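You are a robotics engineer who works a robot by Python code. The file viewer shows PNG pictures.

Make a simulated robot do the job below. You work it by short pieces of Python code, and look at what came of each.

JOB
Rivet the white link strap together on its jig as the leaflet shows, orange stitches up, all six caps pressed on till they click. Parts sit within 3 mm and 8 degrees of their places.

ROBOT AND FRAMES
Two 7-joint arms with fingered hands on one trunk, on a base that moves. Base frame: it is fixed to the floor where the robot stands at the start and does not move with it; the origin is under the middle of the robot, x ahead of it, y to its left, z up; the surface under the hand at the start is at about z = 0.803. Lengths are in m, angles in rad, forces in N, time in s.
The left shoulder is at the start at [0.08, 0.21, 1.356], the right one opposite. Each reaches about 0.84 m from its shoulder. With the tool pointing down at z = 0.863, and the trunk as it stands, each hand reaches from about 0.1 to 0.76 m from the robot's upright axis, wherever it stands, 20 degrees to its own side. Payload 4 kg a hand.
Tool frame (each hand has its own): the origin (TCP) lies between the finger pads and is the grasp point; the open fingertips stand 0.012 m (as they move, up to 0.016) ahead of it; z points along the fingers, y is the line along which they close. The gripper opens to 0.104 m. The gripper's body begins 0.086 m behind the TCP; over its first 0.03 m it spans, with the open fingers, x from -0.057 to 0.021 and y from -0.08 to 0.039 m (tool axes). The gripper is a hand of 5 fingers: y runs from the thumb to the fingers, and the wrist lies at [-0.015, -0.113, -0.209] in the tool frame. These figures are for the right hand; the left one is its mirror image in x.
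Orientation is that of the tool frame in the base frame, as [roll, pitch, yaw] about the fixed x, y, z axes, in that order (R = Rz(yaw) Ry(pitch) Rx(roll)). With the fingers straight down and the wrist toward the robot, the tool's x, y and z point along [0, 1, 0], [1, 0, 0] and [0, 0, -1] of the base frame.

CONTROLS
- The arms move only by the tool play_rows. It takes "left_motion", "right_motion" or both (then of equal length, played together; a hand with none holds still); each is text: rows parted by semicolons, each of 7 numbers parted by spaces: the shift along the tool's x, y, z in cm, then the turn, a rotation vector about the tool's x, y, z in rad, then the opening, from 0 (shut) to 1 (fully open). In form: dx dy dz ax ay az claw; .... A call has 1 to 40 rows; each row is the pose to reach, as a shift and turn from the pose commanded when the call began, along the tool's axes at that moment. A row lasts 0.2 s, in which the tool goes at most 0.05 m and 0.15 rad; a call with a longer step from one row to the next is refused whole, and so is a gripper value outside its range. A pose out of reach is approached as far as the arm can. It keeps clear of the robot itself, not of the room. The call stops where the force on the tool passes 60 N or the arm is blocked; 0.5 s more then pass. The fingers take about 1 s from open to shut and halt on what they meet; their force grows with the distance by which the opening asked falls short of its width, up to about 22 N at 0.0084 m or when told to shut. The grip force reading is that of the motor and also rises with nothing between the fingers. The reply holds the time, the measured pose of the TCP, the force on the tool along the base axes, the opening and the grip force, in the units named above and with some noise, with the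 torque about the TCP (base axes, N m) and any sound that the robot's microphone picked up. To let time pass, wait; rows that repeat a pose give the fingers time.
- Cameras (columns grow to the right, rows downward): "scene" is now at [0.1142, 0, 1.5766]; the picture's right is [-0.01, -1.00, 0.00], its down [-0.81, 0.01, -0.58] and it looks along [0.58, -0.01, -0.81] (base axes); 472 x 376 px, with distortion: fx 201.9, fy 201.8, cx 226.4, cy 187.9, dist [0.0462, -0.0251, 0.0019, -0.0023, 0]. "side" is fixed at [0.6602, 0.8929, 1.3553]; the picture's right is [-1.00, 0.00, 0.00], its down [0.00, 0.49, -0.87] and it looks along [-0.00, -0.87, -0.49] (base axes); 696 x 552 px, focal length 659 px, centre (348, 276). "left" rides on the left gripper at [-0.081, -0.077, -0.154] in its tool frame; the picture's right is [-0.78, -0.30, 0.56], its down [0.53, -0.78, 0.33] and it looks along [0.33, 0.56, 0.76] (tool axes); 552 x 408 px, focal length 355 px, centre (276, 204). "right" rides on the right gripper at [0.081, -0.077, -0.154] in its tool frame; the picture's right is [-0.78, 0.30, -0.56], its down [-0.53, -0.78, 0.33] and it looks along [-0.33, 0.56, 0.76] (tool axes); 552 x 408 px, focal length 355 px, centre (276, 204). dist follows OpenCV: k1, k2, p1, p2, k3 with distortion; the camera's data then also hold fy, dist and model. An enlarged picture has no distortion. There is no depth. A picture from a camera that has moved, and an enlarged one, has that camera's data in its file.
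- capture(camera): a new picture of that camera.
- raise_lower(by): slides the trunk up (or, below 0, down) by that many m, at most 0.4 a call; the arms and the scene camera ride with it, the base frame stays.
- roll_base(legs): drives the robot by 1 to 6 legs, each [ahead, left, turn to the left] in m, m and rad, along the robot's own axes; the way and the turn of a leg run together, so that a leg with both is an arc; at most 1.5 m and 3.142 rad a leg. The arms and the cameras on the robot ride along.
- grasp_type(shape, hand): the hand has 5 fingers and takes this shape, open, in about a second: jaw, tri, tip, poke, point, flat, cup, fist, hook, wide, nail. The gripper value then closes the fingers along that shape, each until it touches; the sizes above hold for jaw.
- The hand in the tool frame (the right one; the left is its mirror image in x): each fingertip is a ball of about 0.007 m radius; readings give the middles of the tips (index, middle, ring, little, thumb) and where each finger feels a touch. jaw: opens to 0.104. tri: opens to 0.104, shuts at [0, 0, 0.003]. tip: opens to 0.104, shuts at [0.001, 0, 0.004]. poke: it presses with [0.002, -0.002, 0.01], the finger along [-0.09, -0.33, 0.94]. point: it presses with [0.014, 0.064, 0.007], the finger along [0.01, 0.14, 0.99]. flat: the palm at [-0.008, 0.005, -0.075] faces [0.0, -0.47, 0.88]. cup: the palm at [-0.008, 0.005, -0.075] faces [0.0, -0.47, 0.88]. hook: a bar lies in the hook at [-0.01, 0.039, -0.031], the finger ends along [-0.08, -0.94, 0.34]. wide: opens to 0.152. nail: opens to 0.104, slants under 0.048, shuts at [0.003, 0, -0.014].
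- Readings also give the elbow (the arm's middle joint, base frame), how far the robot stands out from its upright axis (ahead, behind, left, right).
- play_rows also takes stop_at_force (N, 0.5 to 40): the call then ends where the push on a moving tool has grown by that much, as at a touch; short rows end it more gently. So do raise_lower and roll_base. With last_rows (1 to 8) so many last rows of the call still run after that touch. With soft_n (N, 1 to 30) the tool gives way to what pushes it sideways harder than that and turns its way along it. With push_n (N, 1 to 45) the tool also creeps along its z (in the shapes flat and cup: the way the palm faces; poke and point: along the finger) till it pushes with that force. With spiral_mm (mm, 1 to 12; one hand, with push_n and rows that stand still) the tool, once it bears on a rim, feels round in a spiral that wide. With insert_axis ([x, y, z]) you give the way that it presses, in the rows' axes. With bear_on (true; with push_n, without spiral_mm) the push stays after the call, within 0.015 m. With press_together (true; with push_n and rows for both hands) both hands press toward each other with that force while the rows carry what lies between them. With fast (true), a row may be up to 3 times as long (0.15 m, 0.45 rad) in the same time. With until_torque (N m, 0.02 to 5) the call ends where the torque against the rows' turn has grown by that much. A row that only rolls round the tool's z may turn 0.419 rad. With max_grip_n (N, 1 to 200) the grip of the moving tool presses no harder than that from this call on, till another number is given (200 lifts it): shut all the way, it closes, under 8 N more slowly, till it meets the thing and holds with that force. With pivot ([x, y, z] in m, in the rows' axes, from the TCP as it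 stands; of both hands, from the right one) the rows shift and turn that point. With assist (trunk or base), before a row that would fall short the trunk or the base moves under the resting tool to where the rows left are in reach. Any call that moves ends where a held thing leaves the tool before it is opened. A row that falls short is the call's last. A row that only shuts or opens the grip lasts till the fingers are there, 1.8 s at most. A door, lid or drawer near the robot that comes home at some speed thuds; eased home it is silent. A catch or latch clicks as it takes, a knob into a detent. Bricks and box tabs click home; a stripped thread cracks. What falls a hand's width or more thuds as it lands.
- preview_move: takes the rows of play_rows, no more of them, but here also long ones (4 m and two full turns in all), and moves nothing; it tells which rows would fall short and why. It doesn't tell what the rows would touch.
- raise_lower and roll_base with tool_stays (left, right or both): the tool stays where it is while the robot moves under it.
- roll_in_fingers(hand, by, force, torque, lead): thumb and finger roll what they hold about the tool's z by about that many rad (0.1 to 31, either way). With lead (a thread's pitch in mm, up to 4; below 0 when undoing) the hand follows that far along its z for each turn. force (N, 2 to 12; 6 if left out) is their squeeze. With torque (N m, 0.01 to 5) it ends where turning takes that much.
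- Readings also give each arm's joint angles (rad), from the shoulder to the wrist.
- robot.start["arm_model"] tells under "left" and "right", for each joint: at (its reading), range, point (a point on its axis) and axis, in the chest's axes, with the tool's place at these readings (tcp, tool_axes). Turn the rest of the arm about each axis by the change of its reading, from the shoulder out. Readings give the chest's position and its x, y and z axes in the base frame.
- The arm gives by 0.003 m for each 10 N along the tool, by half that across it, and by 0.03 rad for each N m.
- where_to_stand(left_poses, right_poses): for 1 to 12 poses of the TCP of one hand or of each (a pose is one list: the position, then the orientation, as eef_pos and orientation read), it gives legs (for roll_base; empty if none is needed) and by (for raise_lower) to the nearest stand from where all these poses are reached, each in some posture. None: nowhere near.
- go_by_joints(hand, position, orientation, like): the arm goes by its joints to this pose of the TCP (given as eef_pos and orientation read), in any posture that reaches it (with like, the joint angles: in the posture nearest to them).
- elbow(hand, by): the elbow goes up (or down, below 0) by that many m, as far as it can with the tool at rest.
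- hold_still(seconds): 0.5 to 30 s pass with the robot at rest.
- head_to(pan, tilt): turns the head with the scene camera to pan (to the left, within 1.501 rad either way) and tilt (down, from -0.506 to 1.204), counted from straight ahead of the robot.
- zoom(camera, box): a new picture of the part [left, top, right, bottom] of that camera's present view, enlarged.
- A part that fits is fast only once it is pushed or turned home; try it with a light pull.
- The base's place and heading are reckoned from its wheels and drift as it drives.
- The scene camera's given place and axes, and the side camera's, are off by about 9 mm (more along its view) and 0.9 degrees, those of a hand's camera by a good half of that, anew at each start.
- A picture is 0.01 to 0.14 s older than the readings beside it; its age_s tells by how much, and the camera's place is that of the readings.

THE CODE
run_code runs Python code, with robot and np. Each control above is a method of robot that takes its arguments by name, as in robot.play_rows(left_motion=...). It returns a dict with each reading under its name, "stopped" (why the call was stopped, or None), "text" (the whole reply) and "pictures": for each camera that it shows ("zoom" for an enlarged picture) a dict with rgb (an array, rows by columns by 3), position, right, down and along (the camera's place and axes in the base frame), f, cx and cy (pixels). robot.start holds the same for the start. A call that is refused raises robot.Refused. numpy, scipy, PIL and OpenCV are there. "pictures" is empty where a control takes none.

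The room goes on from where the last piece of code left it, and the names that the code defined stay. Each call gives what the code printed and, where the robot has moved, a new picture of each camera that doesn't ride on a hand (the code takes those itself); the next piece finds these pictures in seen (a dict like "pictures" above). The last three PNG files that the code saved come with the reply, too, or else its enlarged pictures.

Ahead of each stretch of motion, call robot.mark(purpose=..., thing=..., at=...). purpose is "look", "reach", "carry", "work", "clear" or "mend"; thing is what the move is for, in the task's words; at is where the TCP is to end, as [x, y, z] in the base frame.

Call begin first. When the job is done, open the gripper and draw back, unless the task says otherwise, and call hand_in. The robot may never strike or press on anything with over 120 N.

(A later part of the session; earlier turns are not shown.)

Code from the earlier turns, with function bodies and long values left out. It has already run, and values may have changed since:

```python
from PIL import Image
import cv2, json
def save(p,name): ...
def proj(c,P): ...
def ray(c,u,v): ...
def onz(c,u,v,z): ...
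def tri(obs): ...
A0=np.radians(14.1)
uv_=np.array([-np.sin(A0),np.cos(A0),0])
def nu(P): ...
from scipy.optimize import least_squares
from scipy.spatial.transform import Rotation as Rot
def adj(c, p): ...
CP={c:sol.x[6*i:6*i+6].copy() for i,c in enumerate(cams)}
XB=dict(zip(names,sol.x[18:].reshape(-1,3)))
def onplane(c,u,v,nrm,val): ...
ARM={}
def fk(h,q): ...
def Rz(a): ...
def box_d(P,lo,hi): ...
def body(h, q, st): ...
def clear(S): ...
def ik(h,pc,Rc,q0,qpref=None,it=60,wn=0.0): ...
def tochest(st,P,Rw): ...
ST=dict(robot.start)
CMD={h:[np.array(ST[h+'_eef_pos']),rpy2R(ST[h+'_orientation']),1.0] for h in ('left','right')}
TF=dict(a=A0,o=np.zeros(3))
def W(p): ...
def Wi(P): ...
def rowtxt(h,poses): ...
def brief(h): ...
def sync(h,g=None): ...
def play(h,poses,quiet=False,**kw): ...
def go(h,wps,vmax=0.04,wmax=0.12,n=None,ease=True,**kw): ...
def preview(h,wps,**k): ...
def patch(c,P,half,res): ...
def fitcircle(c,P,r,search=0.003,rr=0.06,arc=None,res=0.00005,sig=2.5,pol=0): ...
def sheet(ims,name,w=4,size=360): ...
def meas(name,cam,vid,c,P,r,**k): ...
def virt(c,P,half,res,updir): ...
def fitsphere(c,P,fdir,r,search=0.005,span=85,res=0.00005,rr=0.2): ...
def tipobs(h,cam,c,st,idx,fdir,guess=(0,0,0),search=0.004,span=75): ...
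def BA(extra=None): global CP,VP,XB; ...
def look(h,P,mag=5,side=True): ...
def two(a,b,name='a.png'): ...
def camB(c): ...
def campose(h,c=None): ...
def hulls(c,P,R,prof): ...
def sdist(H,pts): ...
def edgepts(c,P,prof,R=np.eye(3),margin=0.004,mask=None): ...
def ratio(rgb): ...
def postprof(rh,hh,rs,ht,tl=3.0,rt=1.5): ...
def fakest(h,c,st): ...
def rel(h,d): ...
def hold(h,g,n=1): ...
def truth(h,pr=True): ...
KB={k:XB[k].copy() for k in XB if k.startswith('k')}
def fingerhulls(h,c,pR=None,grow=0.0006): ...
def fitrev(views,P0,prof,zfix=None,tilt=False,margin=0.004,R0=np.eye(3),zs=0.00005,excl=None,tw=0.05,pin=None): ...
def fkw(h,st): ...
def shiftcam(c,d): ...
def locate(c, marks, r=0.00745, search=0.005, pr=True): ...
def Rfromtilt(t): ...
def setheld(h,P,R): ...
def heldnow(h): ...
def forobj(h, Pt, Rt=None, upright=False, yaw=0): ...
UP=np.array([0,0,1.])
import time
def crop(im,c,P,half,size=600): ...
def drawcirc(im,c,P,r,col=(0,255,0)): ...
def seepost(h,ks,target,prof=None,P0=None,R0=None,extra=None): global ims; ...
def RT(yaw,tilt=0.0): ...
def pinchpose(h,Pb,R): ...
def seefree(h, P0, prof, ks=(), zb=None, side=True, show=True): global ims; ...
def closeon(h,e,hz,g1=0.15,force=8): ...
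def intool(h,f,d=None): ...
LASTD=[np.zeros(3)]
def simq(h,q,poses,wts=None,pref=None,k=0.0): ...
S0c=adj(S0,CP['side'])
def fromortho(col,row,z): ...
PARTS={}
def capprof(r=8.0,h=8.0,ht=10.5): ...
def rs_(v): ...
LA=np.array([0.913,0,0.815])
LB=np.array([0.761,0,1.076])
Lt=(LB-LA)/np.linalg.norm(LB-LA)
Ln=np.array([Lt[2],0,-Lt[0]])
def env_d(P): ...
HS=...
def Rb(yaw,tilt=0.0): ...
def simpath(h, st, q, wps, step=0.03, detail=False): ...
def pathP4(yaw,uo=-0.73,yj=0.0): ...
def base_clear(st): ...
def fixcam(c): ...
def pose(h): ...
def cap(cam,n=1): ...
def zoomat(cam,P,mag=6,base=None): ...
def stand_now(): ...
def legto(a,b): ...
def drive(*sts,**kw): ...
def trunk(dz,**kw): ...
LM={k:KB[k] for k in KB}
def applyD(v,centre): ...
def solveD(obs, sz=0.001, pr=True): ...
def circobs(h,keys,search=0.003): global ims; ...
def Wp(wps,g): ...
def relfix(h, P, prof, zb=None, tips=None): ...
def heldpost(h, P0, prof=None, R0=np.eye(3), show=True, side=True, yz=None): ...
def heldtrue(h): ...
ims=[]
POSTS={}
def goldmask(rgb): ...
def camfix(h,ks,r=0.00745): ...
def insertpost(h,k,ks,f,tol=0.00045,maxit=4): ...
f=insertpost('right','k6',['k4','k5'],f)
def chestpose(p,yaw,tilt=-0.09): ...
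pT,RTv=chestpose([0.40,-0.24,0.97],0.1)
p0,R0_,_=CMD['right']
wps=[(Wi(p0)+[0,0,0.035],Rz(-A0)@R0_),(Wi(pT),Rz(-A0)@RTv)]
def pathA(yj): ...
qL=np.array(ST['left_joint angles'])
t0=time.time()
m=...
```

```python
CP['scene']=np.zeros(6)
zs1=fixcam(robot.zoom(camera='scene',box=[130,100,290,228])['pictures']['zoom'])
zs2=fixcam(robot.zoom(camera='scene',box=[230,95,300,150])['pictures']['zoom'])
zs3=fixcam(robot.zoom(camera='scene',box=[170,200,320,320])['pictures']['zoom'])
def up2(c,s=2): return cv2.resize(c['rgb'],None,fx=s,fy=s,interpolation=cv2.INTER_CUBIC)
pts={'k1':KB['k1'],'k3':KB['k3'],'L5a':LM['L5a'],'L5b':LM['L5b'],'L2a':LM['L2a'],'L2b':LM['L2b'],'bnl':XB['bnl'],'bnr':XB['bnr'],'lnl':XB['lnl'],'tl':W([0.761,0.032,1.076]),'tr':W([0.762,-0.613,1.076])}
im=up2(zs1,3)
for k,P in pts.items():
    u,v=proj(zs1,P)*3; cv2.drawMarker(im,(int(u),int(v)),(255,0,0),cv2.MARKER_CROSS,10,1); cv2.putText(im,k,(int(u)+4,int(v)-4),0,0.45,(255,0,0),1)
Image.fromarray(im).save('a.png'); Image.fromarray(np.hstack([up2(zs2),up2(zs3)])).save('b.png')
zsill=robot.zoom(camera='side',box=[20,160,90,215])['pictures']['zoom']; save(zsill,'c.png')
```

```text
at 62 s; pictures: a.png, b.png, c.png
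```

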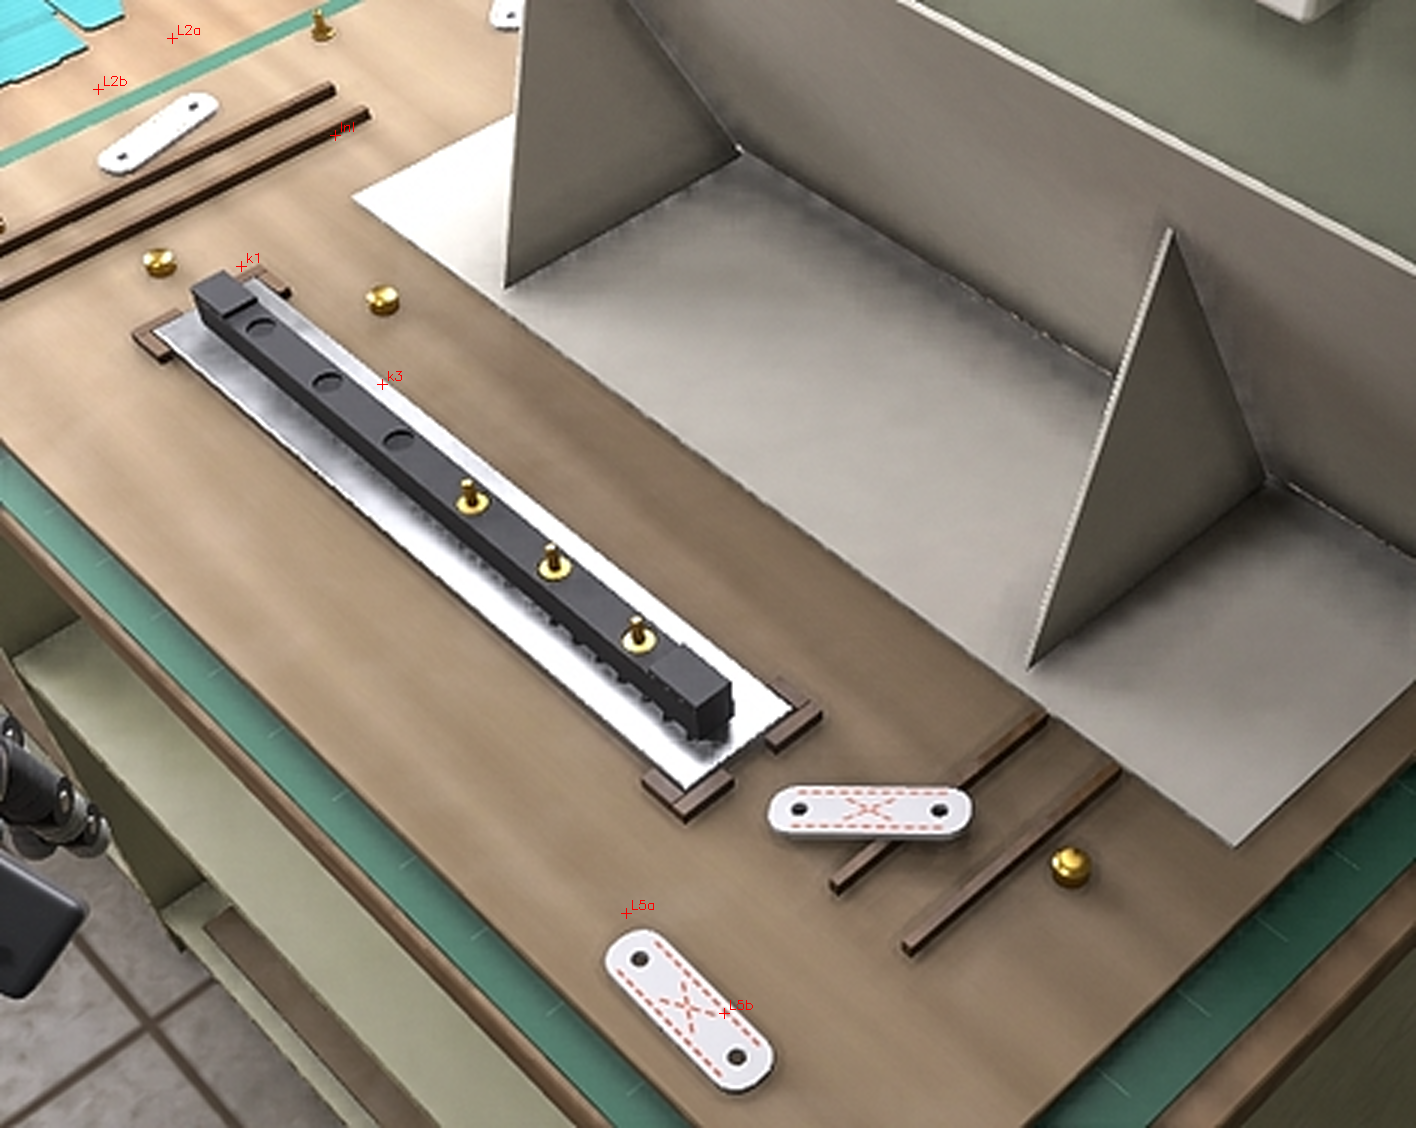

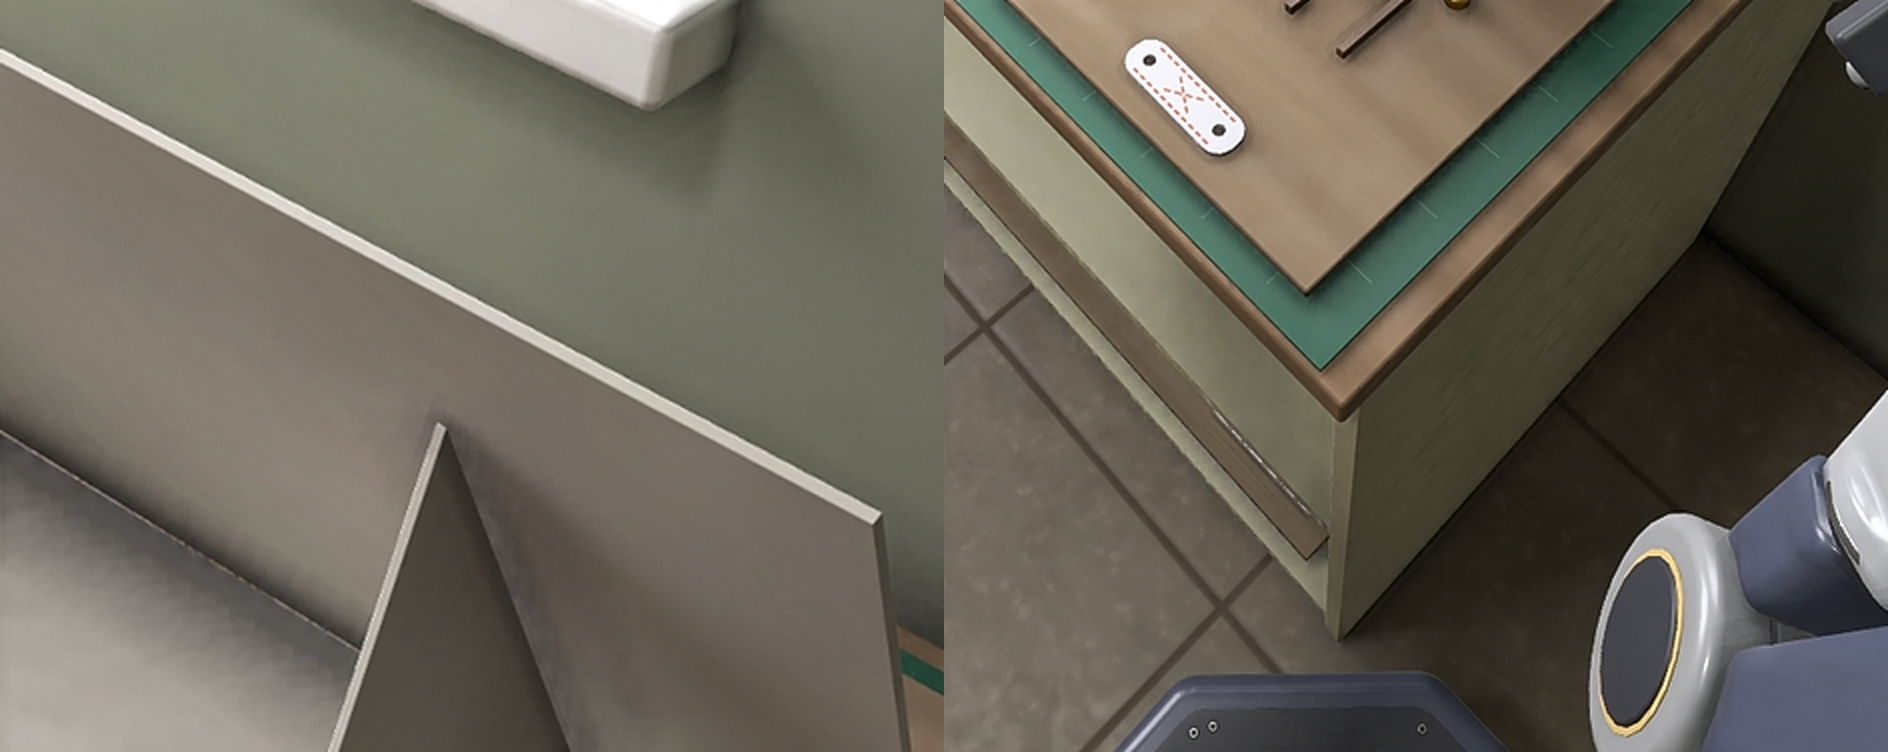

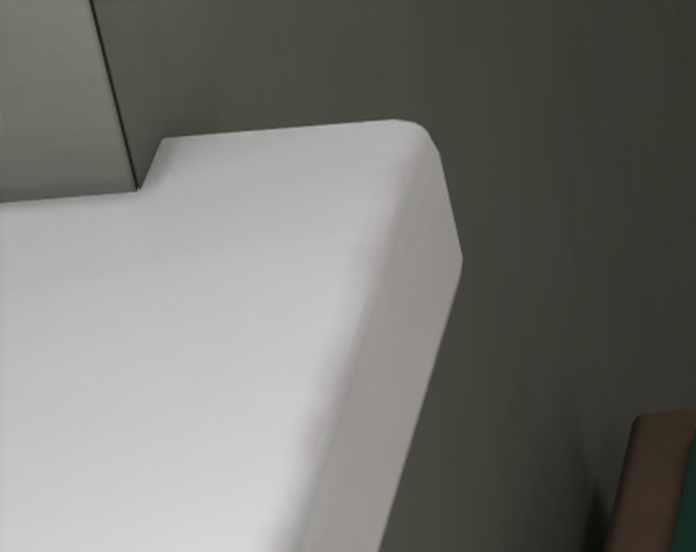

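```python
o=[(zs1,np.array(px)/3,P) for px,P in [((260,325),KB['k1']),((327,381),KB['k2']),((398,438),KB['k3']),((639,959),LM['L5a']),((736,1057),LM['L5b']),((194,106),LM['L2a']),((122,156),LM['L2b']),((353,196),XB['lnl']),((507,288),XB['gus'])]]
o+=[(zs3,np.array([1306-944,288])/2,XB['bnr']),(zs2,np.array([880,512])/2,W([0.762,-0.613,1.076]))]
s=least_squares(lambda v:np.r_[np.concatenate([(proj(adj(c,v),P)-px)/c['f']*np.linalg.norm(P-c['position'])/(0.001 if P[2]<1 else 0.003) for c,px,P in o]),v[:3]/0.008,v[3:]/0.012],np.zeros(6),x_scale=0.001)
CP['scene']=s.x; print(np.round(s.x,4),np.round(s.fun,1))
c2,c3,cs=adj(zs2,s.x),adj(zs3,s.x),adj(zsill,CP['side'])
for nm,a_,b_ in (('sill top corner',(662,27),(428,120)),('sill low corner',(652,110),(464,260))):
    P,r_=tri([(c2,a_[0]/2,a_[1]/2),(cs,*b_)]); print(nm,nu(P),r_)
    if 'top' in nm: print('wall',nu(onz(cs,163,138,P[2])))
print('leaf corner',[(nu(P),r_) for P,r_ in [tri([(c2,440,256),(S0c,222,66.6)])]])
print('bench corner',nu(onz(c3,(1342-944)/2,405/2,0.80)),'cabinet foot',nu(onz(c3,(1339-944)/2,641/2,0)),'back foot',nu(onz(c3,(1703-944)/2,240/2,0)))
st=stand_now()
for zz in (0.12,0.2): print('base front corners',[np.round(Rz(-st[2])@(Wi(onz(c3,(u-944)/2,v/2,zz))-[st[0],st[1],0]),3) for u,v in ((1182,676),(1432,672))])
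print('gusset top',nu(onplane(c2,441/2,426/2,uv_,-0.49)))
```

```text
[ 0.0059 -0.0006 -0.014   0.0226 -0.0116  0.0096] [ 0.5  0.9  0.3  0.3  0.2  0.8 -0.4 -1.7 -0.6 -1.9  0.  -0.7  0.5 -0.3
 -0.1  0.5 -1.8 -0.7  0.9  2.3  1.6  0.8  0.7 -0.1 -1.7  1.9 -1.   0.8]
sill top corner [ 1.041 -0.369  0.978] [0.0011 0.0011]
wall [ 1.082 -0.374  0.978]
sill low corner [ 1.041 -0.372  0.953] [0.0017 0.0017]
leaf corner [(array([ 0.762, -0.608,  1.076]), array([0.0003, 0.0003]))]
bench corner [ 0.454 -0.678  0.8  ] cabinet foot [ 0.467 -0.674  0.   ] back foot [ 1.069 -0.682  0.   ]
base front corners [array([0.266, 0.115, 0.12 ]), array([ 0.266, -0.107,  0.12 ])]
base front corners [array([0.256, 0.108, 0.2  ]), array([ 0.256, -0.101,  0.2  ])]
gusset top [ 0.776 -0.49   1.03 ]
at 62 s; pictures: none, as the robot has not moved
```

```python
def env_d(P):
    Q=np.stack([(P-LA)@Lt,P[...,1],(P-LA)@Ln],-1); gn=0.732+np.clip(P[...,2]-0.815,0,0.22)*0.2
    G=np.stack([P[...,0]-gn,P[...,1],P[...,2]],-1)
    return dict(leaf=box_d(Q,[0,-0.614,-0.004],[np.linalg.norm(LB-LA),0.033,0.001]),
      sill=box_d(P,[1.04,-0.375,0.951],[1.3,2,0.98]), wall=np.where((P[...,2]>1.0)&(P[...,1]>-0.33),1.15,1.082)-P[...,0],
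      guss=np.minimum(box_d(G,[0,-0.1,0.8],[0.01,-0.094,1.03]),box_d(G,[0,-0.493,0.8],[0.01,-0.487,1.03])))
def base_clear(st):
    P=np.array(st[:2]); return min(float(box_d(P,[0.467,-0.676],[1.1,2])),1.07-P[0])-0.27
def post_for(h,st,P,R,j3):
    pc,Rc=tochest(st,np.array(P),R); sh=fk(h,ARM[h]['q0'])[2][1]; w=pc+Rc@np.array([-0.015 if h=='right' else 0.015,-0.113,-0.209])-sh
    a1=np.arctan2(w[1],w[0])*(1 if h=='left' else -1); best=None
    for j1 in (a1,a1+0.6*np.sign(-j3 if h=='left' else -j3)*-1,a1+0.6*np.sign(-j3)):
        q0=np.array([np.clip(j1,-1.8,1.8),0.9,j3,1.0,-j3*0.5,-0.9,0]); q,e=ik(h,pc,Rc,q0,it=40)
        for _ in range(25):
            p,R_,pts,axs=fk(h,q); J=np.vstack([np.cross(axs,p-pts).T,0.25*axs.T]); nvec=np.linalg.svd(J)[2][-1]
            if abs(q[2]-j3)<0.02 or abs(nvec[2])<0.05: break
            q,e=ik(h,pc,Rc,q+nvec*np.clip((j3-q[2])/nvec[2],-0.2,0.2),it=6)
        if e<5e-4 and (best is None or abs(q[2]-j3)<abs(best[2]-j3)): best=q
        if best is not None and abs(best[2]-j3)<0.05: break
    return best
def pathA(yj,y3):
    out=[]
    for nm,yaw,k,via in (('P2',-0.3,'k3',[]),('P1',-0.2,'k2',[[0.8,0.18,0.86]]),('P3',y3,'k1',[[0.76,0.16,0.865],[0.90,0.15,0.85],[0.985,0.07,0.845]])):
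        R=Rb(yaw,-0.09); P=PARTS[nm]; K=Wi(KB[k])
        out+=[(v,R) for v in via]+[([P[0],P[1],0.842],R),([P[0],P[1],0.826],R),([P[0],P[1],0.84],R)]+[(v,R) for v in via[::-1]]+[([0.62,K[1]+0.1,0.885],Rb(yj,-0.09)),([K[0],K[1],0.853],Rb(yj,-0.09)),([K[0],K[1]+0.01,0.885],Rb(yj,-0.09))]
    return out
res=[]; t0=time.time()
for st in [(0.178,u_,hd,dz) for u_ in (0.04,0.12,0.2) for hd in (-0.7,-1.0) for dz in (-0.12,-0.16)]:
    for j3 in (-1.0,-1.5):
        q=post_for('left',st,[0.809,0.189,0.86],Rb(-0.3,-0.09),j3)
        if q is None: continue
        for y3 in (-0.55,-0.75):
            m,q2=simpath('left',st,q,pathA(-0.4,y3),step=0.08)
            if m['err']<0.003: res.append((min(m['leaf'],m['sill']+0.01),st,j3,y3,m))
for r_ in sorted(res,key=lambda x:-x[0])[:14]: print(r_[1:])
print(time.time()-t0)
```

```text
((0.178, 0.12, -1.0, -0.12), -1.0, -0.75, {'leaf': 0.02, 'sill': 0.008, 'wall': 0.017, 'guss': 0.082, 'jm': -0.694, 'err': 0.0, 'table': 0.037})
((0.178, 0.12, -1.0, -0.12), -1.5, -0.75, {'leaf': 0.02, 'sill': 0.008, 'wall': 0.017, 'guss': 0.082, 'jm': -0.694, 'err': 0.0, 'table': 0.037})
((0.178, 0.2, -1.0, -0.12), -1.0, -0.75, {'leaf': 0.025, 'sill': 0.008, 'wall': 0.017, 'guss': 0.082, 'jm': -1.166, 'err': 0.0, 'table': 0.036})
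((0.178, 0.2, -1.0, -0.12), -1.5, -0.75, {'leaf': 0.025, 'sill': 0.008, 'wall': 0.017, 'guss': 0.082, 'jm': -1.551, 'err': 0.0, 'table': 0.036})
((0.178, 0.2, -1.0, -0.12), -1.0, -0.55, {'leaf': 0.015, 'sill': 0.011, 'wall': 0.02, 'guss': 0.082, 'jm': -0.849, 'err': 0.0, 'table': 0.036})
((0.178, 0.2, -1.0, -0.12), -1.5, -0.55, {'leaf': 0.013, 'sill': 0.011, 'wall': 0.02, 'guss': 0.082, 'jm': -1.289, 'err': 0.0, 'table': 0.036})
((0.178, 0.12, -1.0, -0.16), -1.0, -0.75, {'leaf': 0.012, 'sill': 0.008, 'wall': 0.017, 'guss': 0.082, 'jm': -0.038, 'err': 0.0, 'table': -0.004})
((0.178, 0.12, -1.0, -0.16), -1.5, -0.75, {'leaf': 0.012, 'sill': 0.008, 'wall': 0.017, 'guss': 0.082, 'jm': -0.038, 'err': 0.0, 'table': -0.004})
((0.178, 0.12, -1.0, -0.12), -1.0, -0.55, {'leaf': 0.006, 'sill': 0.011, 'wall': 0.02, 'guss': 0.082, 'jm': -0.979, 'err': 0.001, 'table': 0.037})
((0.178, 0.12, -1.0, -0.12), -1.5, -0.55, {'leaf': 0.006, 'sill': 0.011, 'wall': 0.02, 'guss': 0.082, 'jm': -0.979, 'err': 0.001, 'table': 0.037})
((0.178, 0.04, -1.0, -0.16), -1.0, -0.75, {'leaf': 0.002, 'sill': 0.008, 'wall': 0.017, 'guss': 0.082, 'jm': -0.523, 'err': 0.0, 'table': -0.002})
((0.178, 0.04, -1.0, -0.16), -1.5, -0.75, {'leaf': 0.002, 'sill': 0.008, 'wall': 0.017, 'guss': 0.082, 'jm': -0.523, 'err': 0.0, 'table': -0.002})
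((0.178, 0.04, -1.0, -0.12), -1.0, -0.75, {'leaf': 0.001, 'sill': 0.008, 'wall': 0.017, 'guss': 0.082, 'jm': -0.526, 'err': 0.0, 'table': 0.036})
((0.178, 0.04, -1.0, -0.12), -1.5, -0.75, {'leaf': 0.001, 'sill': 0.008, 'wall': 0.017, 'guss': 0.082, 'jm': -0.526, 'err': 0.0, 'table': 0.036})
14.029911518096924
at 62 s; pictures: none, as the robot has not moved
```

```python
st=(0.178,0.16,-0.9,-0.14); q=post_for('left',st,[0.809,0.189,0.86],Rb(-0.3,-0.09),-1.0); print(q)
print(simpath('left',st,q,pathA(-0.4,-0.7),step=0.05,detail=True)[0])
```

```text
[ 1.81378607  0.27040355 -0.99934084  1.82636301  0.34085667 -1.2366256
 -0.13271885]
    [0.809 0.189 0.86 ] q [ 1.81  0.27 -1.    1.83  0.34 -1.24 -0.13] elbow [0.42 0.29 0.92] {'leaf': 0.109, 'sill': 0.184, 'wall': 0.222, 'guss': 0.217}
    [0.809 0.189 0.842] q [ 1.83  0.23 -1.01  1.79  0.33 -1.18 -0.17] elbow [0.41 0.28 0.92] {'leaf': 0.115, 'sill': 0.188, 'wall': 0.222, 'guss': 0.216}
    [0.809 0.189 0.826] q [ 1.85  0.2  -1.01  1.75  0.32 -1.14 -0.21] elbow [0.41 0.27 0.92] {'leaf': 0.121, 'sill': 0.192, 'wall': 0.222, 'guss': 0.215}
    [0.809 0.189 0.84 ] q [ 1.84  0.23 -1.01  1.79  0.33 -1.18 -0.18] elbow [0.41 0.28 0.92] {'leaf': 0.116, 'sill': 0.188, 'wall': 0.222, 'guss': 0.216}
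    [ 0.62  -0.081  0.885] q [ 1.71 -0.52 -1.64  1.97 -0.72 -1.23  0.21] elbow [0.28 0.13 0.96] {'leaf': 0.13, 'sill': 0.366, 'wall': 0.408, 'guss': 0.09}
    [ 0.607 -0.181  0.853] q [ 1.89 -0.69 -1.84  1.58 -0.96 -1.07  0.43] elbow [0.28 0.08 0.98] {'leaf': 0.157, 'sill': 0.381, 'wall': 0.421, 'guss': 0.102}
    [ 0.607 -0.171  0.885] q [ 1.89 -0.72 -1.86  1.68 -0.96 -1.15  0.35] elbow [0.27 0.07 0.99] {'leaf': 0.141, 'sill': 0.379, 'wall': 0.421, 'guss': 0.104}
    [0.8  0.18 0.86] q [ 1.72  0.19 -0.93  1.88  0.18 -1.25 -0.03] elbow [0.41 0.27 0.92] {'leaf': 0.097, 'sill': 0.196, 'wall': 0.234, 'guss': 0.199}
    [1.001 0.175 0.842] q [ 1.25  0.86 -0.84  0.96  0.51 -0.88  0.13] elbow [0.59 0.32 1.01] {'leaf': 0.082, 'sill': 0.015, 'wall': 0.033, 'guss': 0.213}
    [1.001 0.175 0.826] q [ 1.25  0.84 -0.84  0.92  0.51 -0.84  0.12] elbow [0.59 0.31 1.01] {'leaf': 0.077, 'sill': 0.03, 'wall': 0.033, 'guss': 0.215}
    [1.001 0.175 0.84 ] q [ 1.25  0.86 -0.84  0.96  0.51 -0.88  0.13] elbow [0.59 0.32 1.01] {'leaf': 0.081, 'sill': 0.017, 'wall': 0.033, 'guss': 0.214}
    [0.8  0.18 0.86] q [ 1.8   0.21 -1.03  1.88  0.2  -1.24 -0.  ] elbow [0.41 0.28 0.92] {'leaf': 0.097, 'sill': 0.196, 'wall': 0.234, 'guss': 0.199}
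    [ 0.62  -0.021  0.885] q [ 1.62 -0.79 -1.25  2.14 -0.63 -1.05 -0.19] elbow [0.22 0.1  1.01] {'leaf': 0.13, 'sill': 0.366, 'wall': 0.408, 'guss': 0.108}
    [ 0.607 -0.121  0.853] q [ 1.72 -0.9  -1.41  1.8  -0.95 -0.86  0.09] elbow [0.22 0.07 1.03] {'leaf': 0.157, 'sill': 0.381, 'wall': 0.421, 'guss': 0.089}
    [ 0.607 -0.111  0.885] q [ 1.73 -0.94 -1.46  1.89 -0.95 -0.93  0.02] elbow [0.21 0.06 1.04] {'leaf': 0.141, 'sill': 0.379, 'wall': 0.421, 'guss': 0.096}
    [0.76  0.16  0.865] q [ 2.04  0.26 -1.18  1.9   0.64 -1.35 -0.53] elbow [0.4  0.3  0.92] {'leaf': 0.108, 'sill': 0.222, 'wall': 0.262, 'guss': 0.218}
    [0.9  0.15 0.85] q [ 1.55  0.73 -1.02  1.32  0.89 -1.04 -0.42] elbow [0.54 0.35 0.99] {'leaf': 0.089, 'sill': 0.087, 'wall': 0.122, 'guss': 0.214}
    [0.985 0.07  0.845] q [ 1.13  0.96 -0.94  0.83  0.99 -0.85 -0.4 ] elbow [0.62 0.3  1.04] {'leaf': 0.03, 'sill': 0.014, 'wall': 0.037, 'guss': 0.156}
    [ 1.004 -0.061  0.842] q [ 0.71  1.14 -0.9   0.38  1.02 -0.68 -0.32] elbow [0.66 0.19 1.08] {'leaf': 0.028, 'sill': 0.009, 'wall': 0.018, 'guss': 0.084}
    [ 1.004 -0.061  0.826] q [ 0.68  1.13 -0.88  0.31  1.05 -0.64 -0.38] elbow [0.66 0.18 1.08] {'leaf': 0.023, 'sill': 0.018, 'wall': 0.018, 'guss': 0.087}
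    [ 1.004 -0.061  0.84 ] q [ 0.7   1.13 -0.89  0.38  1.02 -0.67 -0.33] elbow [0.66 0.19 1.08] {'leaf': 0.028, 'sill': 0.01, 'wall': 0.018, 'guss': 0.084}
    [0.985 0.07  0.845] q [ 1.13  0.97 -0.94  0.83  0.99 -0.85 -0.4 ] elbow [0.62 0.3  1.04] {'leaf': 0.03, 'sill': 0.014, 'wall': 0.037, 'guss': 0.156}
    [0.9  0.15 0.85] q [ 1.55  0.73 -1.03  1.32  0.89 -1.04 -0.41] elbow [0.54 0.36 0.99] {'leaf': 0.089, 'sill': 0.087, 'wall': 0.122, 'guss': 0.214}
    [0.76  0.16  0.865] q [ 2.09  0.29 -1.26  1.9   0.66 -1.33 -0.5 ] elbow [0.41 0.31 0.93] {'leaf': 0.108, 'sill': 0.222, 'wall': 0.262, 'guss': 0.218}
    [0.62  0.039 0.885] q [ 1.8  -1.07 -1.    2.29 -0.34 -0.96 -0.78] elbow [0.21 0.03 1.08] {'leaf': 0.134, 'sill': 0.366, 'wall': 0.408, 'guss': 0.145}
    [ 0.607 -0.061  0.853] q [ 1.82 -1.26 -1.05  1.99 -0.65 -0.58 -0.59] elbow [0.2  0.01 1.14] {'leaf': 0.157, 'sill': 0.381, 'wall': 0.421, 'guss': 0.102}
    [ 0.607 -0.051  0.885] q [ 1.82 -1.33 -1.11  2.08 -0.7  -0.65 -0.62] elbow [0.2  0.   1.15] {'leaf': 0.141, 'sill': 0.379, 'wall': 0.421, 'guss': 0.11}
{'leaf': 0.023, 'sill': 0.009, 'wall': 0.018, 'guss': 0.078, 'jm': -0.406, 'err': 0.0, 'table': 0.022}
at 62 s; pictures: none, as the robot has not moved
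```

```python
def fam(h,st,P,R,nm=''):
    pc,Rc=tochest(st,np.array(P,float),R); sol=None
    for j3 in (-0.5,0.5,-1.5,1.5):
        for j1 in (0.8,0,-0.8):
            q,e=ik(h,pc,Rc,[j1,0.5,j3,1.3,0,-1,0],it=40)
            if e<2e-4: sol=q; break
        if sol is not None: break
    if sol is None: print(nm,'none'); return []
    lim=ARM[h]['lim']; out=[]
    for sg in (1,-1):
        q=sol.copy(); last=None; seq=[]
        for i in range(60):
            p,R_,pts,axs=fk(h,q); J=np.vstack([np.cross(axs,p-pts).T,0.25*axs.T]); nvec=np.linalg.svd(J)[2][-1]
            if last is None: nvec*=sg*np.sign(nvec[2])
            elif nvec@last<0: nvec=-nvec
            last=nvec; q=simq(h,q+0.12*nvec,[(pc,Rc)])[-1]
            if np.minimum(q-lim[:,0],lim[:,1]-q).min()<0.02: break
            seq.append(q.copy())
        out=out+seq if sg==1 else seq[::-1]+[sol]+out
    print(nm,st,len(out))
    for q in out[::max(1,len(out)//6)]:
        _,_,S,pts=body(h,q,st); c=clear(S); tb=(box_d(S[len(HS):,:3],[0.455,-0.679,0],[1.07,2,0.84])-S[len(HS):,3]).min()
        print('    ',np.round(q,2),'elbow',np.round(pts[3],2),'leaf %.3f table %.3f'%(c['leaf'],tb))
    return out
for st in [(0.185,0.04,-0.6,-0.18),(0.185,0.12,-0.65,-0.18)]:
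    fam('left',st,[1.004,-0.061,0.826],Rb(-0.7,-0.09),'P3'); fam('left',st,[0.607,-0.061,0.853],Rb(-0.3,-0.09),'k1'); fam('left',st,[0.607,-0.181,0.853],Rb(-0.3,-0.09),'k3')
```

```text
P3 (0.185, 0.04, -0.6, -0.18) 58
     [ 0.51  1.46 -2.4   0.42  2.76 -0.48 -0.63] elbow [0.67 0.15 1.16] leaf 0.026 table 0.142
     [ 0.58  1.34 -1.76  0.42  1.94 -0.58 -0.43] elbow [0.66 0.18 1.11] leaf 0.026 table 0.142
     [ 0.55  1.18 -1.01  0.42  1.2  -0.74 -0.43] elbow [0.65 0.17 1.05] leaf 0.015 table 0.142
     [ 0.4   1.09 -0.19  0.42  0.54 -0.86 -0.58] elbow [0.62 0.12 1.02] leaf -0.006 table 0.114
     [ 0.23  1.13  0.64  0.42 -0.09 -0.9  -0.78] elbow [0.61 0.06 1.03] leaf -0.027 table 0.126
     [ 0.14  1.27  1.46  0.42 -0.74 -0.83 -0.98] elbow [0.62 0.02 1.09] leaf -0.039 table 0.142
     [ 0.19  1.43  2.24  0.42 -1.45 -0.68 -1.09] elbow [0.64 0.03 1.15] leaf -0.027 table 0.142
k1 (0.185, 0.04, -0.6, -0.18) 46
     [ 1.5  -1.13 -1.16  2.17 -0.67 -0.84 -0.47] elbow [ 0.19 -0.04  1.06] leaf 0.160 table 0.169
     [ 1.27 -0.62 -1.3   2.17 -0.66 -1.18  0.03] elbow [0.22 0.07 0.94] leaf 0.160 table 0.140
     [ 0.87 -0.17 -1.17  2.17 -0.51 -1.44  0.43] elbow [0.31 0.17 0.88] leaf 0.160 table 0.083
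     [ 0.26 -0.07 -0.62  2.17 -0.46 -1.49  0.54] elbow [0.34 0.19 0.88] leaf 0.160 table 0.054
     [-0.35 -0.06 -0.04  2.17 -0.44 -1.51  0.57] elbow [0.35 0.2  0.88] leaf 0.160 table 0.044
     [-0.95 -0.07  0.54  2.17 -0.42 -1.53  0.61] elbow [0.36 0.2  0.88] leaf 0.160 table 0.034
     [-1.56 -0.14  1.1   2.17 -0.37 -1.57  0.7 ] elbow [0.39 0.22 0.88] leaf 0.160 table 0.013
k3 (0.185, 0.04, -0.6, -0.18) 89
     [-0.1   1.95 -2.54  1.81  1.04 -1.02  2.46] elbow [ 0.59 -0.    1.3 ] leaf 0.160 table 0.169
     [ 0.38  1.18 -1.75  1.81  0.43 -1.65  1.77] elbow [0.65 0.13 1.07] leaf 0.076 table 0.157
     [ 0.12  0.41 -0.89  1.81 -0.33 -1.69  0.99] elbow [0.47 0.13 0.9 ] leaf 0.160 table -0.011
     [-0.9   0.3   0.35  1.81 -0.62 -1.53  0.67] elbow [0.37 0.09 0.88] leaf 0.160 table 0.028
     [-1.6   0.82  1.48  1.81 -1.01 -1.08  0.24] elbow [0.23 0.   0.97] leaf 0.160 table 0.151
     [-1.35  1.72  2.21  1.81 -1.21 -0.2  -0.44] elbow [ 0.25 -0.1   1.23] leaf 0.160 table 0.169
     [-1.22  1.86  2.39  1.81 -0.14 -0.06 -1.66] elbow [ 0.29 -0.1   1.28] leaf 0.160 table 0.169
P3 (0.185, 0.12, -0.65, -0.18) 59
     [ 0.36  1.39 -2.45  0.21  2.76 -0.54 -0.51] elbow [0.67 0.16 1.14] leaf 0.026 table 0.142
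     [ 0.4   1.32 -1.73  0.21  1.96 -0.59 -0.41] elbow [0.66 0.18 1.11] leaf 0.026 table 0.142
     [ 0.38  1.25 -0.97  0.21  1.2  -0.67 -0.41] elbow [0.65 0.18 1.07] leaf 0.020 table 0.142
     [ 0.31  1.21 -0.17  0.21  0.49 -0.73 -0.49] elbow [0.64 0.15 1.05] leaf 0.007 table 0.142
     [ 0.23  1.22  0.64  0.21 -0.21 -0.74 -0.61] elbow [0.62 0.11 1.06] leaf -0.006 table 0.142
     [ 0.18  1.29  1.44  0.21 -0.92 -0.7  -0.71] elbow [0.63 0.09 1.09] leaf -0.014 table 0.142
     [ 0.2   1.37  2.21  0.21 -1.66 -0.62 -0.75] elbow [0.64 0.09 1.13] leaf -0.007 table 0.142
k1 (0.185, 0.12, -0.65, -0.18) 91
     [ 0.09  1.93 -2.49  1.98  0.89 -1.11  2.54] elbow [0.62 0.1  1.3 ] leaf 0.160 table 0.169
     [ 0.63  1.03 -1.77  1.98  0.27 -1.72  1.67] elbow [0.64 0.25 1.03] leaf 0.160 table 0.119
     [ 0.3   0.21 -0.89  1.98 -0.42 -1.65  0.83] elbow [0.43 0.23 0.88] leaf 0.160 table -0.020
     [-0.9   0.15  0.43  1.98 -0.57 -1.55  0.65] elbow [0.37 0.21 0.88] leaf 0.160 table 0.025
     [-1.68  0.71  1.59  1.98 -0.88 -1.14  0.18] elbow [0.23 0.11 0.95] leaf 0.160 table 0.143
     [-1.37  1.65  2.17  1.98 -0.77 -0.33 -0.81] elbow [ 0.23 -0.02  1.21] leaf 0.160 table 0.169
     [-1.12  1.92  2.46  1.98  0.3  -0.23 -2.16] elbow [ 0.31 -0.03  1.29] leaf 0.160 table 0.169
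k3 (0.185, 0.12, -0.65, -0.18) 74
     [-0.19  1.89 -2.52  1.55  1.21 -1.01  2.29] elbow [0.57 0.04 1.29] leaf 0.160 table 0.169
     [ 0.18  1.29 -1.75  1.55  0.58 -1.57  1.83] elbow [0.64 0.12 1.1 ] leaf 0.079 table 0.169
     [ 0.02  0.66 -0.96  1.55 -0.16 -1.71  1.21] elbow [0.53 0.15 0.93] leaf 0.160 table 0.026
     [-0.7   0.48  0.09  1.55 -0.62 -1.55  0.82] elbow [0.4  0.12 0.9 ] leaf 0.160 table 0.013
     [-1.36  0.76  1.13  1.55 -1.05 -1.2   0.5 ] elbow [0.28 0.06 0.95] leaf 0.160 table 0.137
     [-1.4   1.46  1.91  1.55 -1.68 -0.51  0.31] elbow [ 0.22 -0.02  1.15] leaf 0.160 table 0.169
     [-1.2   1.78  2.32  1.55 -2.71 -0.18  0.97] elbow [ 0.28 -0.04  1.25] leaf 0.160 table 0.169
at 62 s; pictures: none, as the robot has not moved
```

```python
def simq(h,q,poses):
    out=[]; q=np.array(q,float); lim=ARM[h]['lim']
    for pc,Rc in poses:
        for it in range(3):
            p,R,pts,axs=fk(h,q); e=np.r_[pc-p,0.25*Rot.from_matrix(Rc@R.T).as_rotvec()]; J=np.vstack([np.cross(axs,p-pts).T,0.25*axs.T]); act=np.ones(7)
            for _ in range(2):
                Jp=J*act; dq=Jp.T@np.linalg.solve(Jp@Jp.T+1e-6*np.eye(6),e); bad=((q+dq<lim[:,0]+0.03)&(dq<0))|((q+dq>lim[:,1]-0.03)&(dq>0))
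                if not (bad&(act>0)).any(): break
                act[bad]=0
            q=q+dq*min(1,0.6/(np.abs(dq).max()+1e-9))
        out.append(q.copy())
    return out
R3=Rb(-0.7,-0.09); P3=PARTS['P3']; K=[None]+[Wi(KB[f'k{i}']) for i in range(1,7)]
into=[([0.76,0.17,0.87],R3),([0.90,0.15,0.855],R3),([0.98,0.07,0.848],R3),([P3[0],P3[1]+0.01,0.845],R3),([P3[0],P3[1],0.826],R3)]
outof=[([P3[0]-0.003,P3[1]+0.01,0.84],R3),([0.98,0.07,0.845],R3),([0.90,0.15,0.85],R3)]
for st,dz2 in (((0.185,0.09,-0.7,-0.16),-0.04),((0.185,0.11,-0.8,-0.12),-0.12),((0.185,0.11,-0.8,-0.13),-0.04)):
    print('==',st,dz2)
    m,q=simpath('left',st,qL,into+outof,step=0.04,detail=True); print(m)
    st2=(*st[:3],dz2); Rj=Rb(-0.3,-0.09); R1=Rb(-0.2,-0.09)
    m,q=simpath('left',st2,q,[([0.72,0.12,0.90],R3),([K[3][0],K[3][1],0.853],Rj),([0.62,-0.1,0.89],Rj),([0.8,0.18,0.87],R1),([1.001,0.175,0.84],R1),([1.001,0.175,0.826],R1),([0.8,0.18,0.87],R1),([K[2][0],K[2][1],0.853],Rj),([0.809,0.189,0.826],Rj),([K[1][0],K[1][1],0.853],Rj)],step=0.04,detail=True); print(m)
```

```text
0.16, 'sill': 0.384, 'wall': 0.424, 'guss': 0.103}
    [ 0.62 -0.1   0.89] q [ 0.46 -0.01 -0.88  1.75 -0.55 -1.24  0.86] elbow [0.37 0.22 1.02] {'leaf': 0.13, 'sill': 0.369, 'wall': 0.411, 'guss': 0.089}
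    [0.8  0.18 0.87] q [ 0.79  0.05 -0.01  1.62  0.23 -0.97 -0.34] elbow [0.38 0.2  1.02] {'leaf': 0.093, 'sill': 0.194, 'wall': 0.234, 'guss': 0.2}
    [1.001 0.175 0.84 ] q [ 0.74  0.78 -0.02  0.56  0.28 -0.63 -0.39] elbow [0.58 0.21 1.09] {'leaf': 0.081, 'sill': 0.017, 'wall': 0.033, 'guss': 0.214}
    [1.001 0.175 0.826] q [ 0.74  0.79 -0.02  0.48  0.3  -0.57 -0.42] elbow [0.58 0.21 1.09] {'leaf': 0.077, 'sill': 0.03, 'wall': 0.033, 'guss': 0.215}
    [0.8  0.18 0.87] q [ 0.8   0.05 -0.02  1.62  0.23 -0.97 -0.34] elbow [0.38 0.2  1.02] {'leaf': 0.093, 'sill': 0.194, 'wall': 0.234, 'guss': 0.2}
    [ 0.607 -0.121  0.853] q [ 0.47  0.03 -1.    1.6  -0.58 -1.2   1.03] elbow [0.39 0.21 1.02] {'leaf': 0.16, 'sill': 0.384, 'wall': 0.424, 'guss': 0.092}
    [0.809 0.189 0.826] q [ 0.94  0.09 -0.1   1.44  0.39 -0.88 -0.58] elbow [0.39 0.2  1.02] {'leaf': 0.121, 'sill': 0.192, 'wall': 0.222, 'guss': 0.215}
    [ 0.607 -0.061  0.853] q [ 0.75 -0.32 -0.89  1.76 -0.67 -0.94  0.66] elbow [0.28 0.21 1.04] {'leaf': 0.16, 'sill': 0.384, 'wall': 0.423, 'guss': 0.101}
{'leaf': 0.057, 'sill': 0.017, 'wall': 0.033, 'guss': 0.059, 'jm': 0.384, 'err': 0.0, 'table': 0.114}
== (0.185, 0.11, -0.8, -0.12) -0.12
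    [0.629 0.01  1.008] q [ 0.39  0.29 -0.11  2.35  0.21 -2.   -0.11] elbow [0.46 0.17 0.94] {'leaf': 0.066, 'sill': 0.355, 'wall': 0.457, 'guss': 0.135}
    [0.76 0.17 0.87] q [ 0.81  0.12  0.25  1.84  0.56 -1.5  -0.88] elbow [0.41 0.19 0.94] {'leaf': 0.115, 'sill': 0.222, 'wall': 0.262, 'guss': 0.228}
    [0.9   0.15  0.855] q [ 0.78  0.53  0.21  1.28  0.46 -1.32 -0.9 ] elbow [0.53 0.19 0.97] {'leaf': 0.089, 'sill': 0.087, 'wall': 0.122, 'guss': 0.214}
    [0.98  0.07  0.848] q [ 0.67  0.79  0.16  0.83  0.39 -1.07 -0.81] elbow [0.59 0.17 1.01] {'leaf': 0.028, 'sill': 0.015, 'wall': 0.042, 'guss': 0.154}
    [ 1.004 -0.051  0.845] q [ 0.49  1.    0.12  0.45  0.3  -0.81 -0.63] elbow [0.62 0.12 1.06] {'leaf': 0.004, 'sill': 0.008, 'wall': 0.018, 'guss': 0.086}
    [ 1.004 -0.061  0.826] q [ 0.48  1.03  0.13  0.33  0.32 -0.72 -0.65] elbow [0.63 0.12 1.07] {'leaf': -0.004, 'sill': 0.018, 'wall': 0.018, 'guss': 0.087}
    [ 1.001 -0.051  0.84 ] q [ 0.49  0.99  0.12  0.46  0.3  -0.8  -0.63] elbow [0.62 0.12 1.05] {'leaf': 0.002, 'sill': 0.013, 'wall': 0.021, 'guss': 0.084}
    [0.98  0.07  0.845] q [ 0.67  0.79  0.16  0.82  0.39 -1.06 -0.82] elbow [0.59 0.17 1.01] {'leaf': 0.027, 'sill': 0.017, 'wall': 0.042, 'guss': 0.154}
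    [0.9  0.15 0.85] q [ 0.78  0.52  0.21  1.27  0.46 -1.31 -0.9 ] elbow [0.52 0.19 0.97] {'leaf': 0.089, 'sill': 0.087, 'wall': 0.122, 'guss': 0.214}
{'leaf': -0.004, 'sill': 0.008, 'wall': 0.018, 'guss': 0.084, 'jm': 0.003, 'err': 0.0, 'table': 0.034}
    [0.9  0.15 0.85] q [ 0.78  0.52  0.21  1.27  0.46 -1.31 -0.9 ] elbow [0.52 0.19 0.97] {'leaf': 0.089, 'sill': 0.087, 'wall': 0.122, 'guss': 0.214}
    [0.72 0.12 0.9 ] q [ 0.7   0.01  0.19  2.06  0.49 -1.51 -0.67] elbow [0.38 0.19 0.94] {'leaf': 0.087, 'sill': 0.26, 'wall': 0.302, 'guss': 0.178}
    [ 0.607 -0.181  0.853] q [ 0.02  0.31 -0.63  1.61 -0.47 -1.52  1.06] elbow [0.45 0.15 0.95] {'leaf': 0.16, 'sill': 0.384, 'wall': 0.424, 'guss': 0.103}
    [ 0.62 -0.1   0.89] q [ 0.19  0.1  -0.58  1.95 -0.5  -1.54  0.79] elbow [0.41 0.2  0.94] {'leaf': 0.13, 'sill': 0.369, 'wall': 0.411, 'guss': 0.089}
    [0.8  0.18 0.87] q [ 0.75  0.11  0.15  1.85  0.19 -1.25 -0.29] elbow [0.4  0.19 0.94] {'leaf': 0.093, 'sill': 0.194, 'wall': 0.234, 'guss': 0.2}
    [1.001 0.175 0.84 ] q [ 0.78  0.73  0.14  0.9   0.14 -0.93 -0.35] elbow [0.58 0.19 1.  ] {'leaf': 0.081, 'sill': 0.017, 'wall': 0.033, 'guss': 0.214}
    [1.001 0.175 0.826] q [ 0.78  0.72  0.14  0.87  0.15 -0.89 -0.37] elbow [0.58 0.19 1.  ] {'leaf': 0.077, 'sill': 0.03, 'wall': 0.033, 'guss': 0.215}
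    [0.8  0.18 0.87] q [ 0.74  0.11  0.15  1.85  0.19 -1.25 -0.29] elbow [0.4  0.19 0.94] {'leaf': 0.093, 'sill': 0.194, 'wall': 0.234, 'guss': 0.2}
    [ 0.607 -0.121  0.853] q [ 0.18  0.09 -0.66  1.82 -0.54 -1.46  0.92] elbow [0.41 0.2  0.94] {'leaf': 0.16, 'sill': 0.384, 'wall': 0.424, 'guss': 0.092}
    [0.809 0.189 0.826] q [ 0.83  0.1   0.13  1.7   0.32 -1.14 -0.5 ] elbow [0.4  0.19 0.94] {'leaf': 0.121, 'sill': 0.192, 'wall': 0.222, 'guss': 0.215}
    [ 0.607 -0.061  0.853] q [ 0.37 -0.15 -0.64  1.99 -0.58 -1.32  0.73] elbow [0.34 0.23 0.94] {'leaf': 0.16, 'sill': 0.384, 'wall': 0.423, 'guss': 0.101}
{'leaf': 0.057, 'sill': 0.016, 'wall': 0.033, 'guss': 0.06, 'jm': 0.381, 'err': 0.0, 'table': 0.035}
== (0.185, 0.11, -0.8, -0.13) -0.04
    [0.629 0.01  0.998] q [ 0.39  0.29 -0.11  2.35  0.21 -2.   -0.11] elbow [0.46 0.17 0.93] {'leaf': 0.068, 'sill': 0.353, 'wall': 0.429, 'guss': 0.133}
    [0.76 0.17 0.87] q [ 0.81  0.14  0.25  1.86  0.55 -1.53 -0.86] elbow [0.41 0.19 0.93] {'leaf': 0.115, 'sill': 0.222, 'wall': 0.262, 'guss': 0.228}
    [0.9   0.15  0.855] q [ 0.78  0.54  0.21  1.3   0.45 -1.34 -0.88] elbow [0.53 0.19 0.96] {'leaf': 0.089, 'sill': 0.087, 'wall': 0.122, 'guss': 0.214}
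    [0.98  0.07  0.848] q [ 0.67  0.8   0.16  0.86  0.39 -1.09 -0.79] elbow [0.59 0.17 1.  ] {'leaf': 0.028, 'sill': 0.015, 'wall': 0.042, 'guss': 0.154}
    [ 1.004 -0.051  0.845] q [ 0.49  1.    0.12  0.49  0.3  -0.84 -0.61] elbow [0.62 0.12 1.05] {'leaf': 0.004, 'sill': 0.008, 'wall': 0.018, 'guss': 0.086}
    [ 1.004 -0.061  0.826] q [ 0.47  1.02  0.12  0.38  0.31 -0.76 -0.62] elbow [0.62 0.12 1.05] {'leaf': -0.005, 'sill': 0.018, 'wall': 0.018, 'guss': 0.087}
    [ 1.001 -0.051  0.84 ] q [ 0.48  0.98  0.12  0.5   0.3  -0.84 -0.61] elbow [0.62 0.12 1.04] {'leaf': 0.002, 'sill': 0.013, 'wall': 0.021, 'guss': 0.084}
    [0.98  0.07  0.845] q [ 0.67  0.8   0.16  0.85  0.39 -1.09 -0.8 ] elbow [0.59 0.17 1.  ] {'leaf': 0.027, 'sill': 0.017, 'wall': 0.042, 'guss': 0.154}
    [0.9  0.15 0.85] q [ 0.79  0.53  0.2   1.29  0.46 -1.33 -0.89] elbow [0.53 0.19 0.96] {'leaf': 0.089, 'sill': 0.087, 'wall': 0.122, 'guss': 0.214}
{'leaf': -0.005, 'sill': 0.008, 'wall': 0.018, 'guss': 0.084, 'jm': 0.003, 'err': 0.0, 'table': 0.023}
    [0.9  0.15 0.94] q [ 0.79  0.53  0.2   1.29  0.46 -1.33 -0.89] elbow [0.53 0.19 1.05] {'leaf': 0.089, 'sill': 0.081, 'wall': 0.122, 'guss': 0.221}
    [0.72 0.12 0.9 ] q [ 0.69 -0.11  0.18  1.88  0.53 -1.23 -0.8 ] elbow [0.34 0.2  1.02] {'leaf': 0.087, 'sill': 0.26, 'wall': 0.302, 'guss': 0.178}
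    [ 0.607 -0.181  0.853] q [ 0.25  0.29 -0.95  1.41 -0.46 -1.33  1.27] elbow [0.47 0.17 1.03] {'leaf': 0.16, 'sill': 0.384, 'wall': 0.424, 'guss': 0.103}
    [ 0.62 -0.1   0.89] q [ 0.56 -0.04 -0.9   1.76 -0.58 -1.25  0.88] elbow [0.37 0.22 1.02] {'leaf': 0.13, 'sill': 0.369, 'wall': 0.411, 'guss': 0.089}
    [0.8  0.18 0.87] q [ 0.85  0.02  0.04  1.66  0.23 -0.97 -0.35] elbow [0.38 0.2  1.02] {'leaf': 0.093, 'sill': 0.194, 'wall': 0.234, 'guss': 0.2}
    [1.001 0.175 0.84 ] q [ 0.83  0.73  0.03  0.64  0.25 -0.66 -0.4 ] elbow [0.58 0.2  1.08] {'leaf': 0.081, 'sill': 0.017, 'wall': 0.033, 'guss': 0.214}
    [1.001 0.175 0.826] q [ 0.83  0.74  0.03  0.57  0.27 -0.61 -0.42] elbow [0.58 0.2  1.08] {'leaf': 0.077, 'sill': 0.03, 'wall': 0.033, 'guss': 0.215}
    [0.8  0.18 0.87] q [ 0.85  0.02  0.04  1.66  0.23 -0.97 -0.35] elbow [0.38 0.2  1.02] {'leaf': 0.093, 'sill': 0.194, 'wall': 0.234, 'guss': 0.2}
    [ 0.607 -0.121  0.853] q [ 0.58  0.01 -1.02  1.61 -0.61 -1.21  1.05] elbow [0.39 0.21 1.02] {'leaf': 0.16, 'sill': 0.384, 'wall': 0.424, 'guss': 0.092}
    [0.809 0.189 0.826] q [ 0.99  0.06 -0.04  1.47  0.39 -0.89 -0.6 ] elbow [0.39 0.2  1.02] {'leaf': 0.121, 'sill': 0.192, 'wall': 0.222, 'guss': 0.215}
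    [ 0.607 -0.061  0.853] q [ 0.83 -0.35 -0.88  1.77 -0.7  -0.93  0.67] elbow [0.28 0.21 1.04] {'leaf': 0.16, 'sill': 0.384, 'wall': 0.423, 'guss': 0.101}
{'leaf': 0.057, 'sill': 0.016, 'wall': 0.033, 'guss': 0.06, 'jm': 0.469, 'err': 0.0, 'table': 0.112}
at 62 s; pictures: none, as the robot has not moved
```

```python
res=[]
for u_ in (0.14,0.19,0.24,0.28):
  for hd in (-0.8,-0.95,-1.1):
    for dz in (-0.13,-0.17):
      for y3 in (-0.75,-0.95):
        st=(0.183,u_,hd,dz); R3=Rb(y3,-0.09)
        m,q=simpath('left',st,qL,[([0.76,0.17,0.87],R3)],step=0.05)
        m,q=simpath('left',st,q,[([0.90,0.15,0.855],R3),([0.975,0.07,0.845],R3),([P3[0]-0.005,P3[1]+0.025,0.835],R3),([P3[0],P3[1],0.826],R3)],step=0.05)
        if m['err']<0.002 and q[3]>0.3:
            m2,q2=simpath('left',st,q,[([0.975,0.07,0.845],R3),([0.90,0.15,0.855],R3),([0.72,0.12,0.88],R3),([K[3][0],K[3][1],0.853],Rb(-0.4,-0.09))],step=0.05)
            res.append((m['leaf'],st,y3,round(q[3],2),m['sill'],'jig',m2['jm'],m2['table'],m2['err']))
for r_ in sorted(res,key=lambda x:-x[0])[:16]: print(r_)
```

```text
(0.013, (0.183, 0.19, -1.1, -0.17), -0.95, np.float64(0.42), 0.01, 'jig', 0.244, -0.016, 0.0)
(0.01, (0.183, 0.14, -0.95, -0.17), -0.95, np.float64(0.4), 0.01, 'jig', 0.219, -0.015, 0.0)
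(0.009, (0.183, 0.24, -1.1, -0.17), -0.75, np.float64(0.39), 0.016, 'jig', 0.295, -0.017, 0.0)
(0.007, (0.183, 0.19, -0.95, -0.17), -0.75, np.float64(0.41), 0.016, 'jig', 0.308, -0.017, 0.0)
(0.004, (0.183, 0.14, -0.8, -0.17), -0.75, np.float64(0.36), 0.016, 'jig', 0.263, -0.015, 0.0)
(-0.0, (0.183, 0.14, -1.1, -0.13), -0.95, np.float64(0.4), 0.01, 'jig', 0.267, 0.021, 0.0)
(-0.001, (0.183, 0.19, -1.1, -0.13), -0.75, np.float64(0.45), 0.016, 'jig', 0.33, 0.024, 0.0)
(-0.003, (0.183, 0.14, -0.95, -0.13), -0.75, np.float64(0.44), 0.016, 'jig', 0.324, 0.025, 0.0)
(-0.003, (0.183, 0.14, -1.1, -0.17), -0.95, np.float64(0.54), 0.01, 'jig', 0.134, -0.018, 0.0)
(-0.005, (0.183, 0.19, -1.1, -0.17), -0.75, np.float64(0.58), 0.016, 'jig', 0.243, -0.018, 0.0)
(-0.006, (0.183, 0.14, -0.95, -0.17), -0.75, np.float64(0.58), 0.016, 'jig', 0.236, -0.017, 0.0)
(-0.015, (0.183, 0.14, -1.1, -0.13), -0.75, np.float64(0.58), 0.016, 'jig', 0.282, 0.021, 0.0)
(-0.018, (0.183, 0.14, -1.1, -0.17), -0.75, np.float64(0.7), 0.016, 'jig', 0.19, -0.018, 0.0)
at 62 s; pictures: none, as the robot has not moved
```

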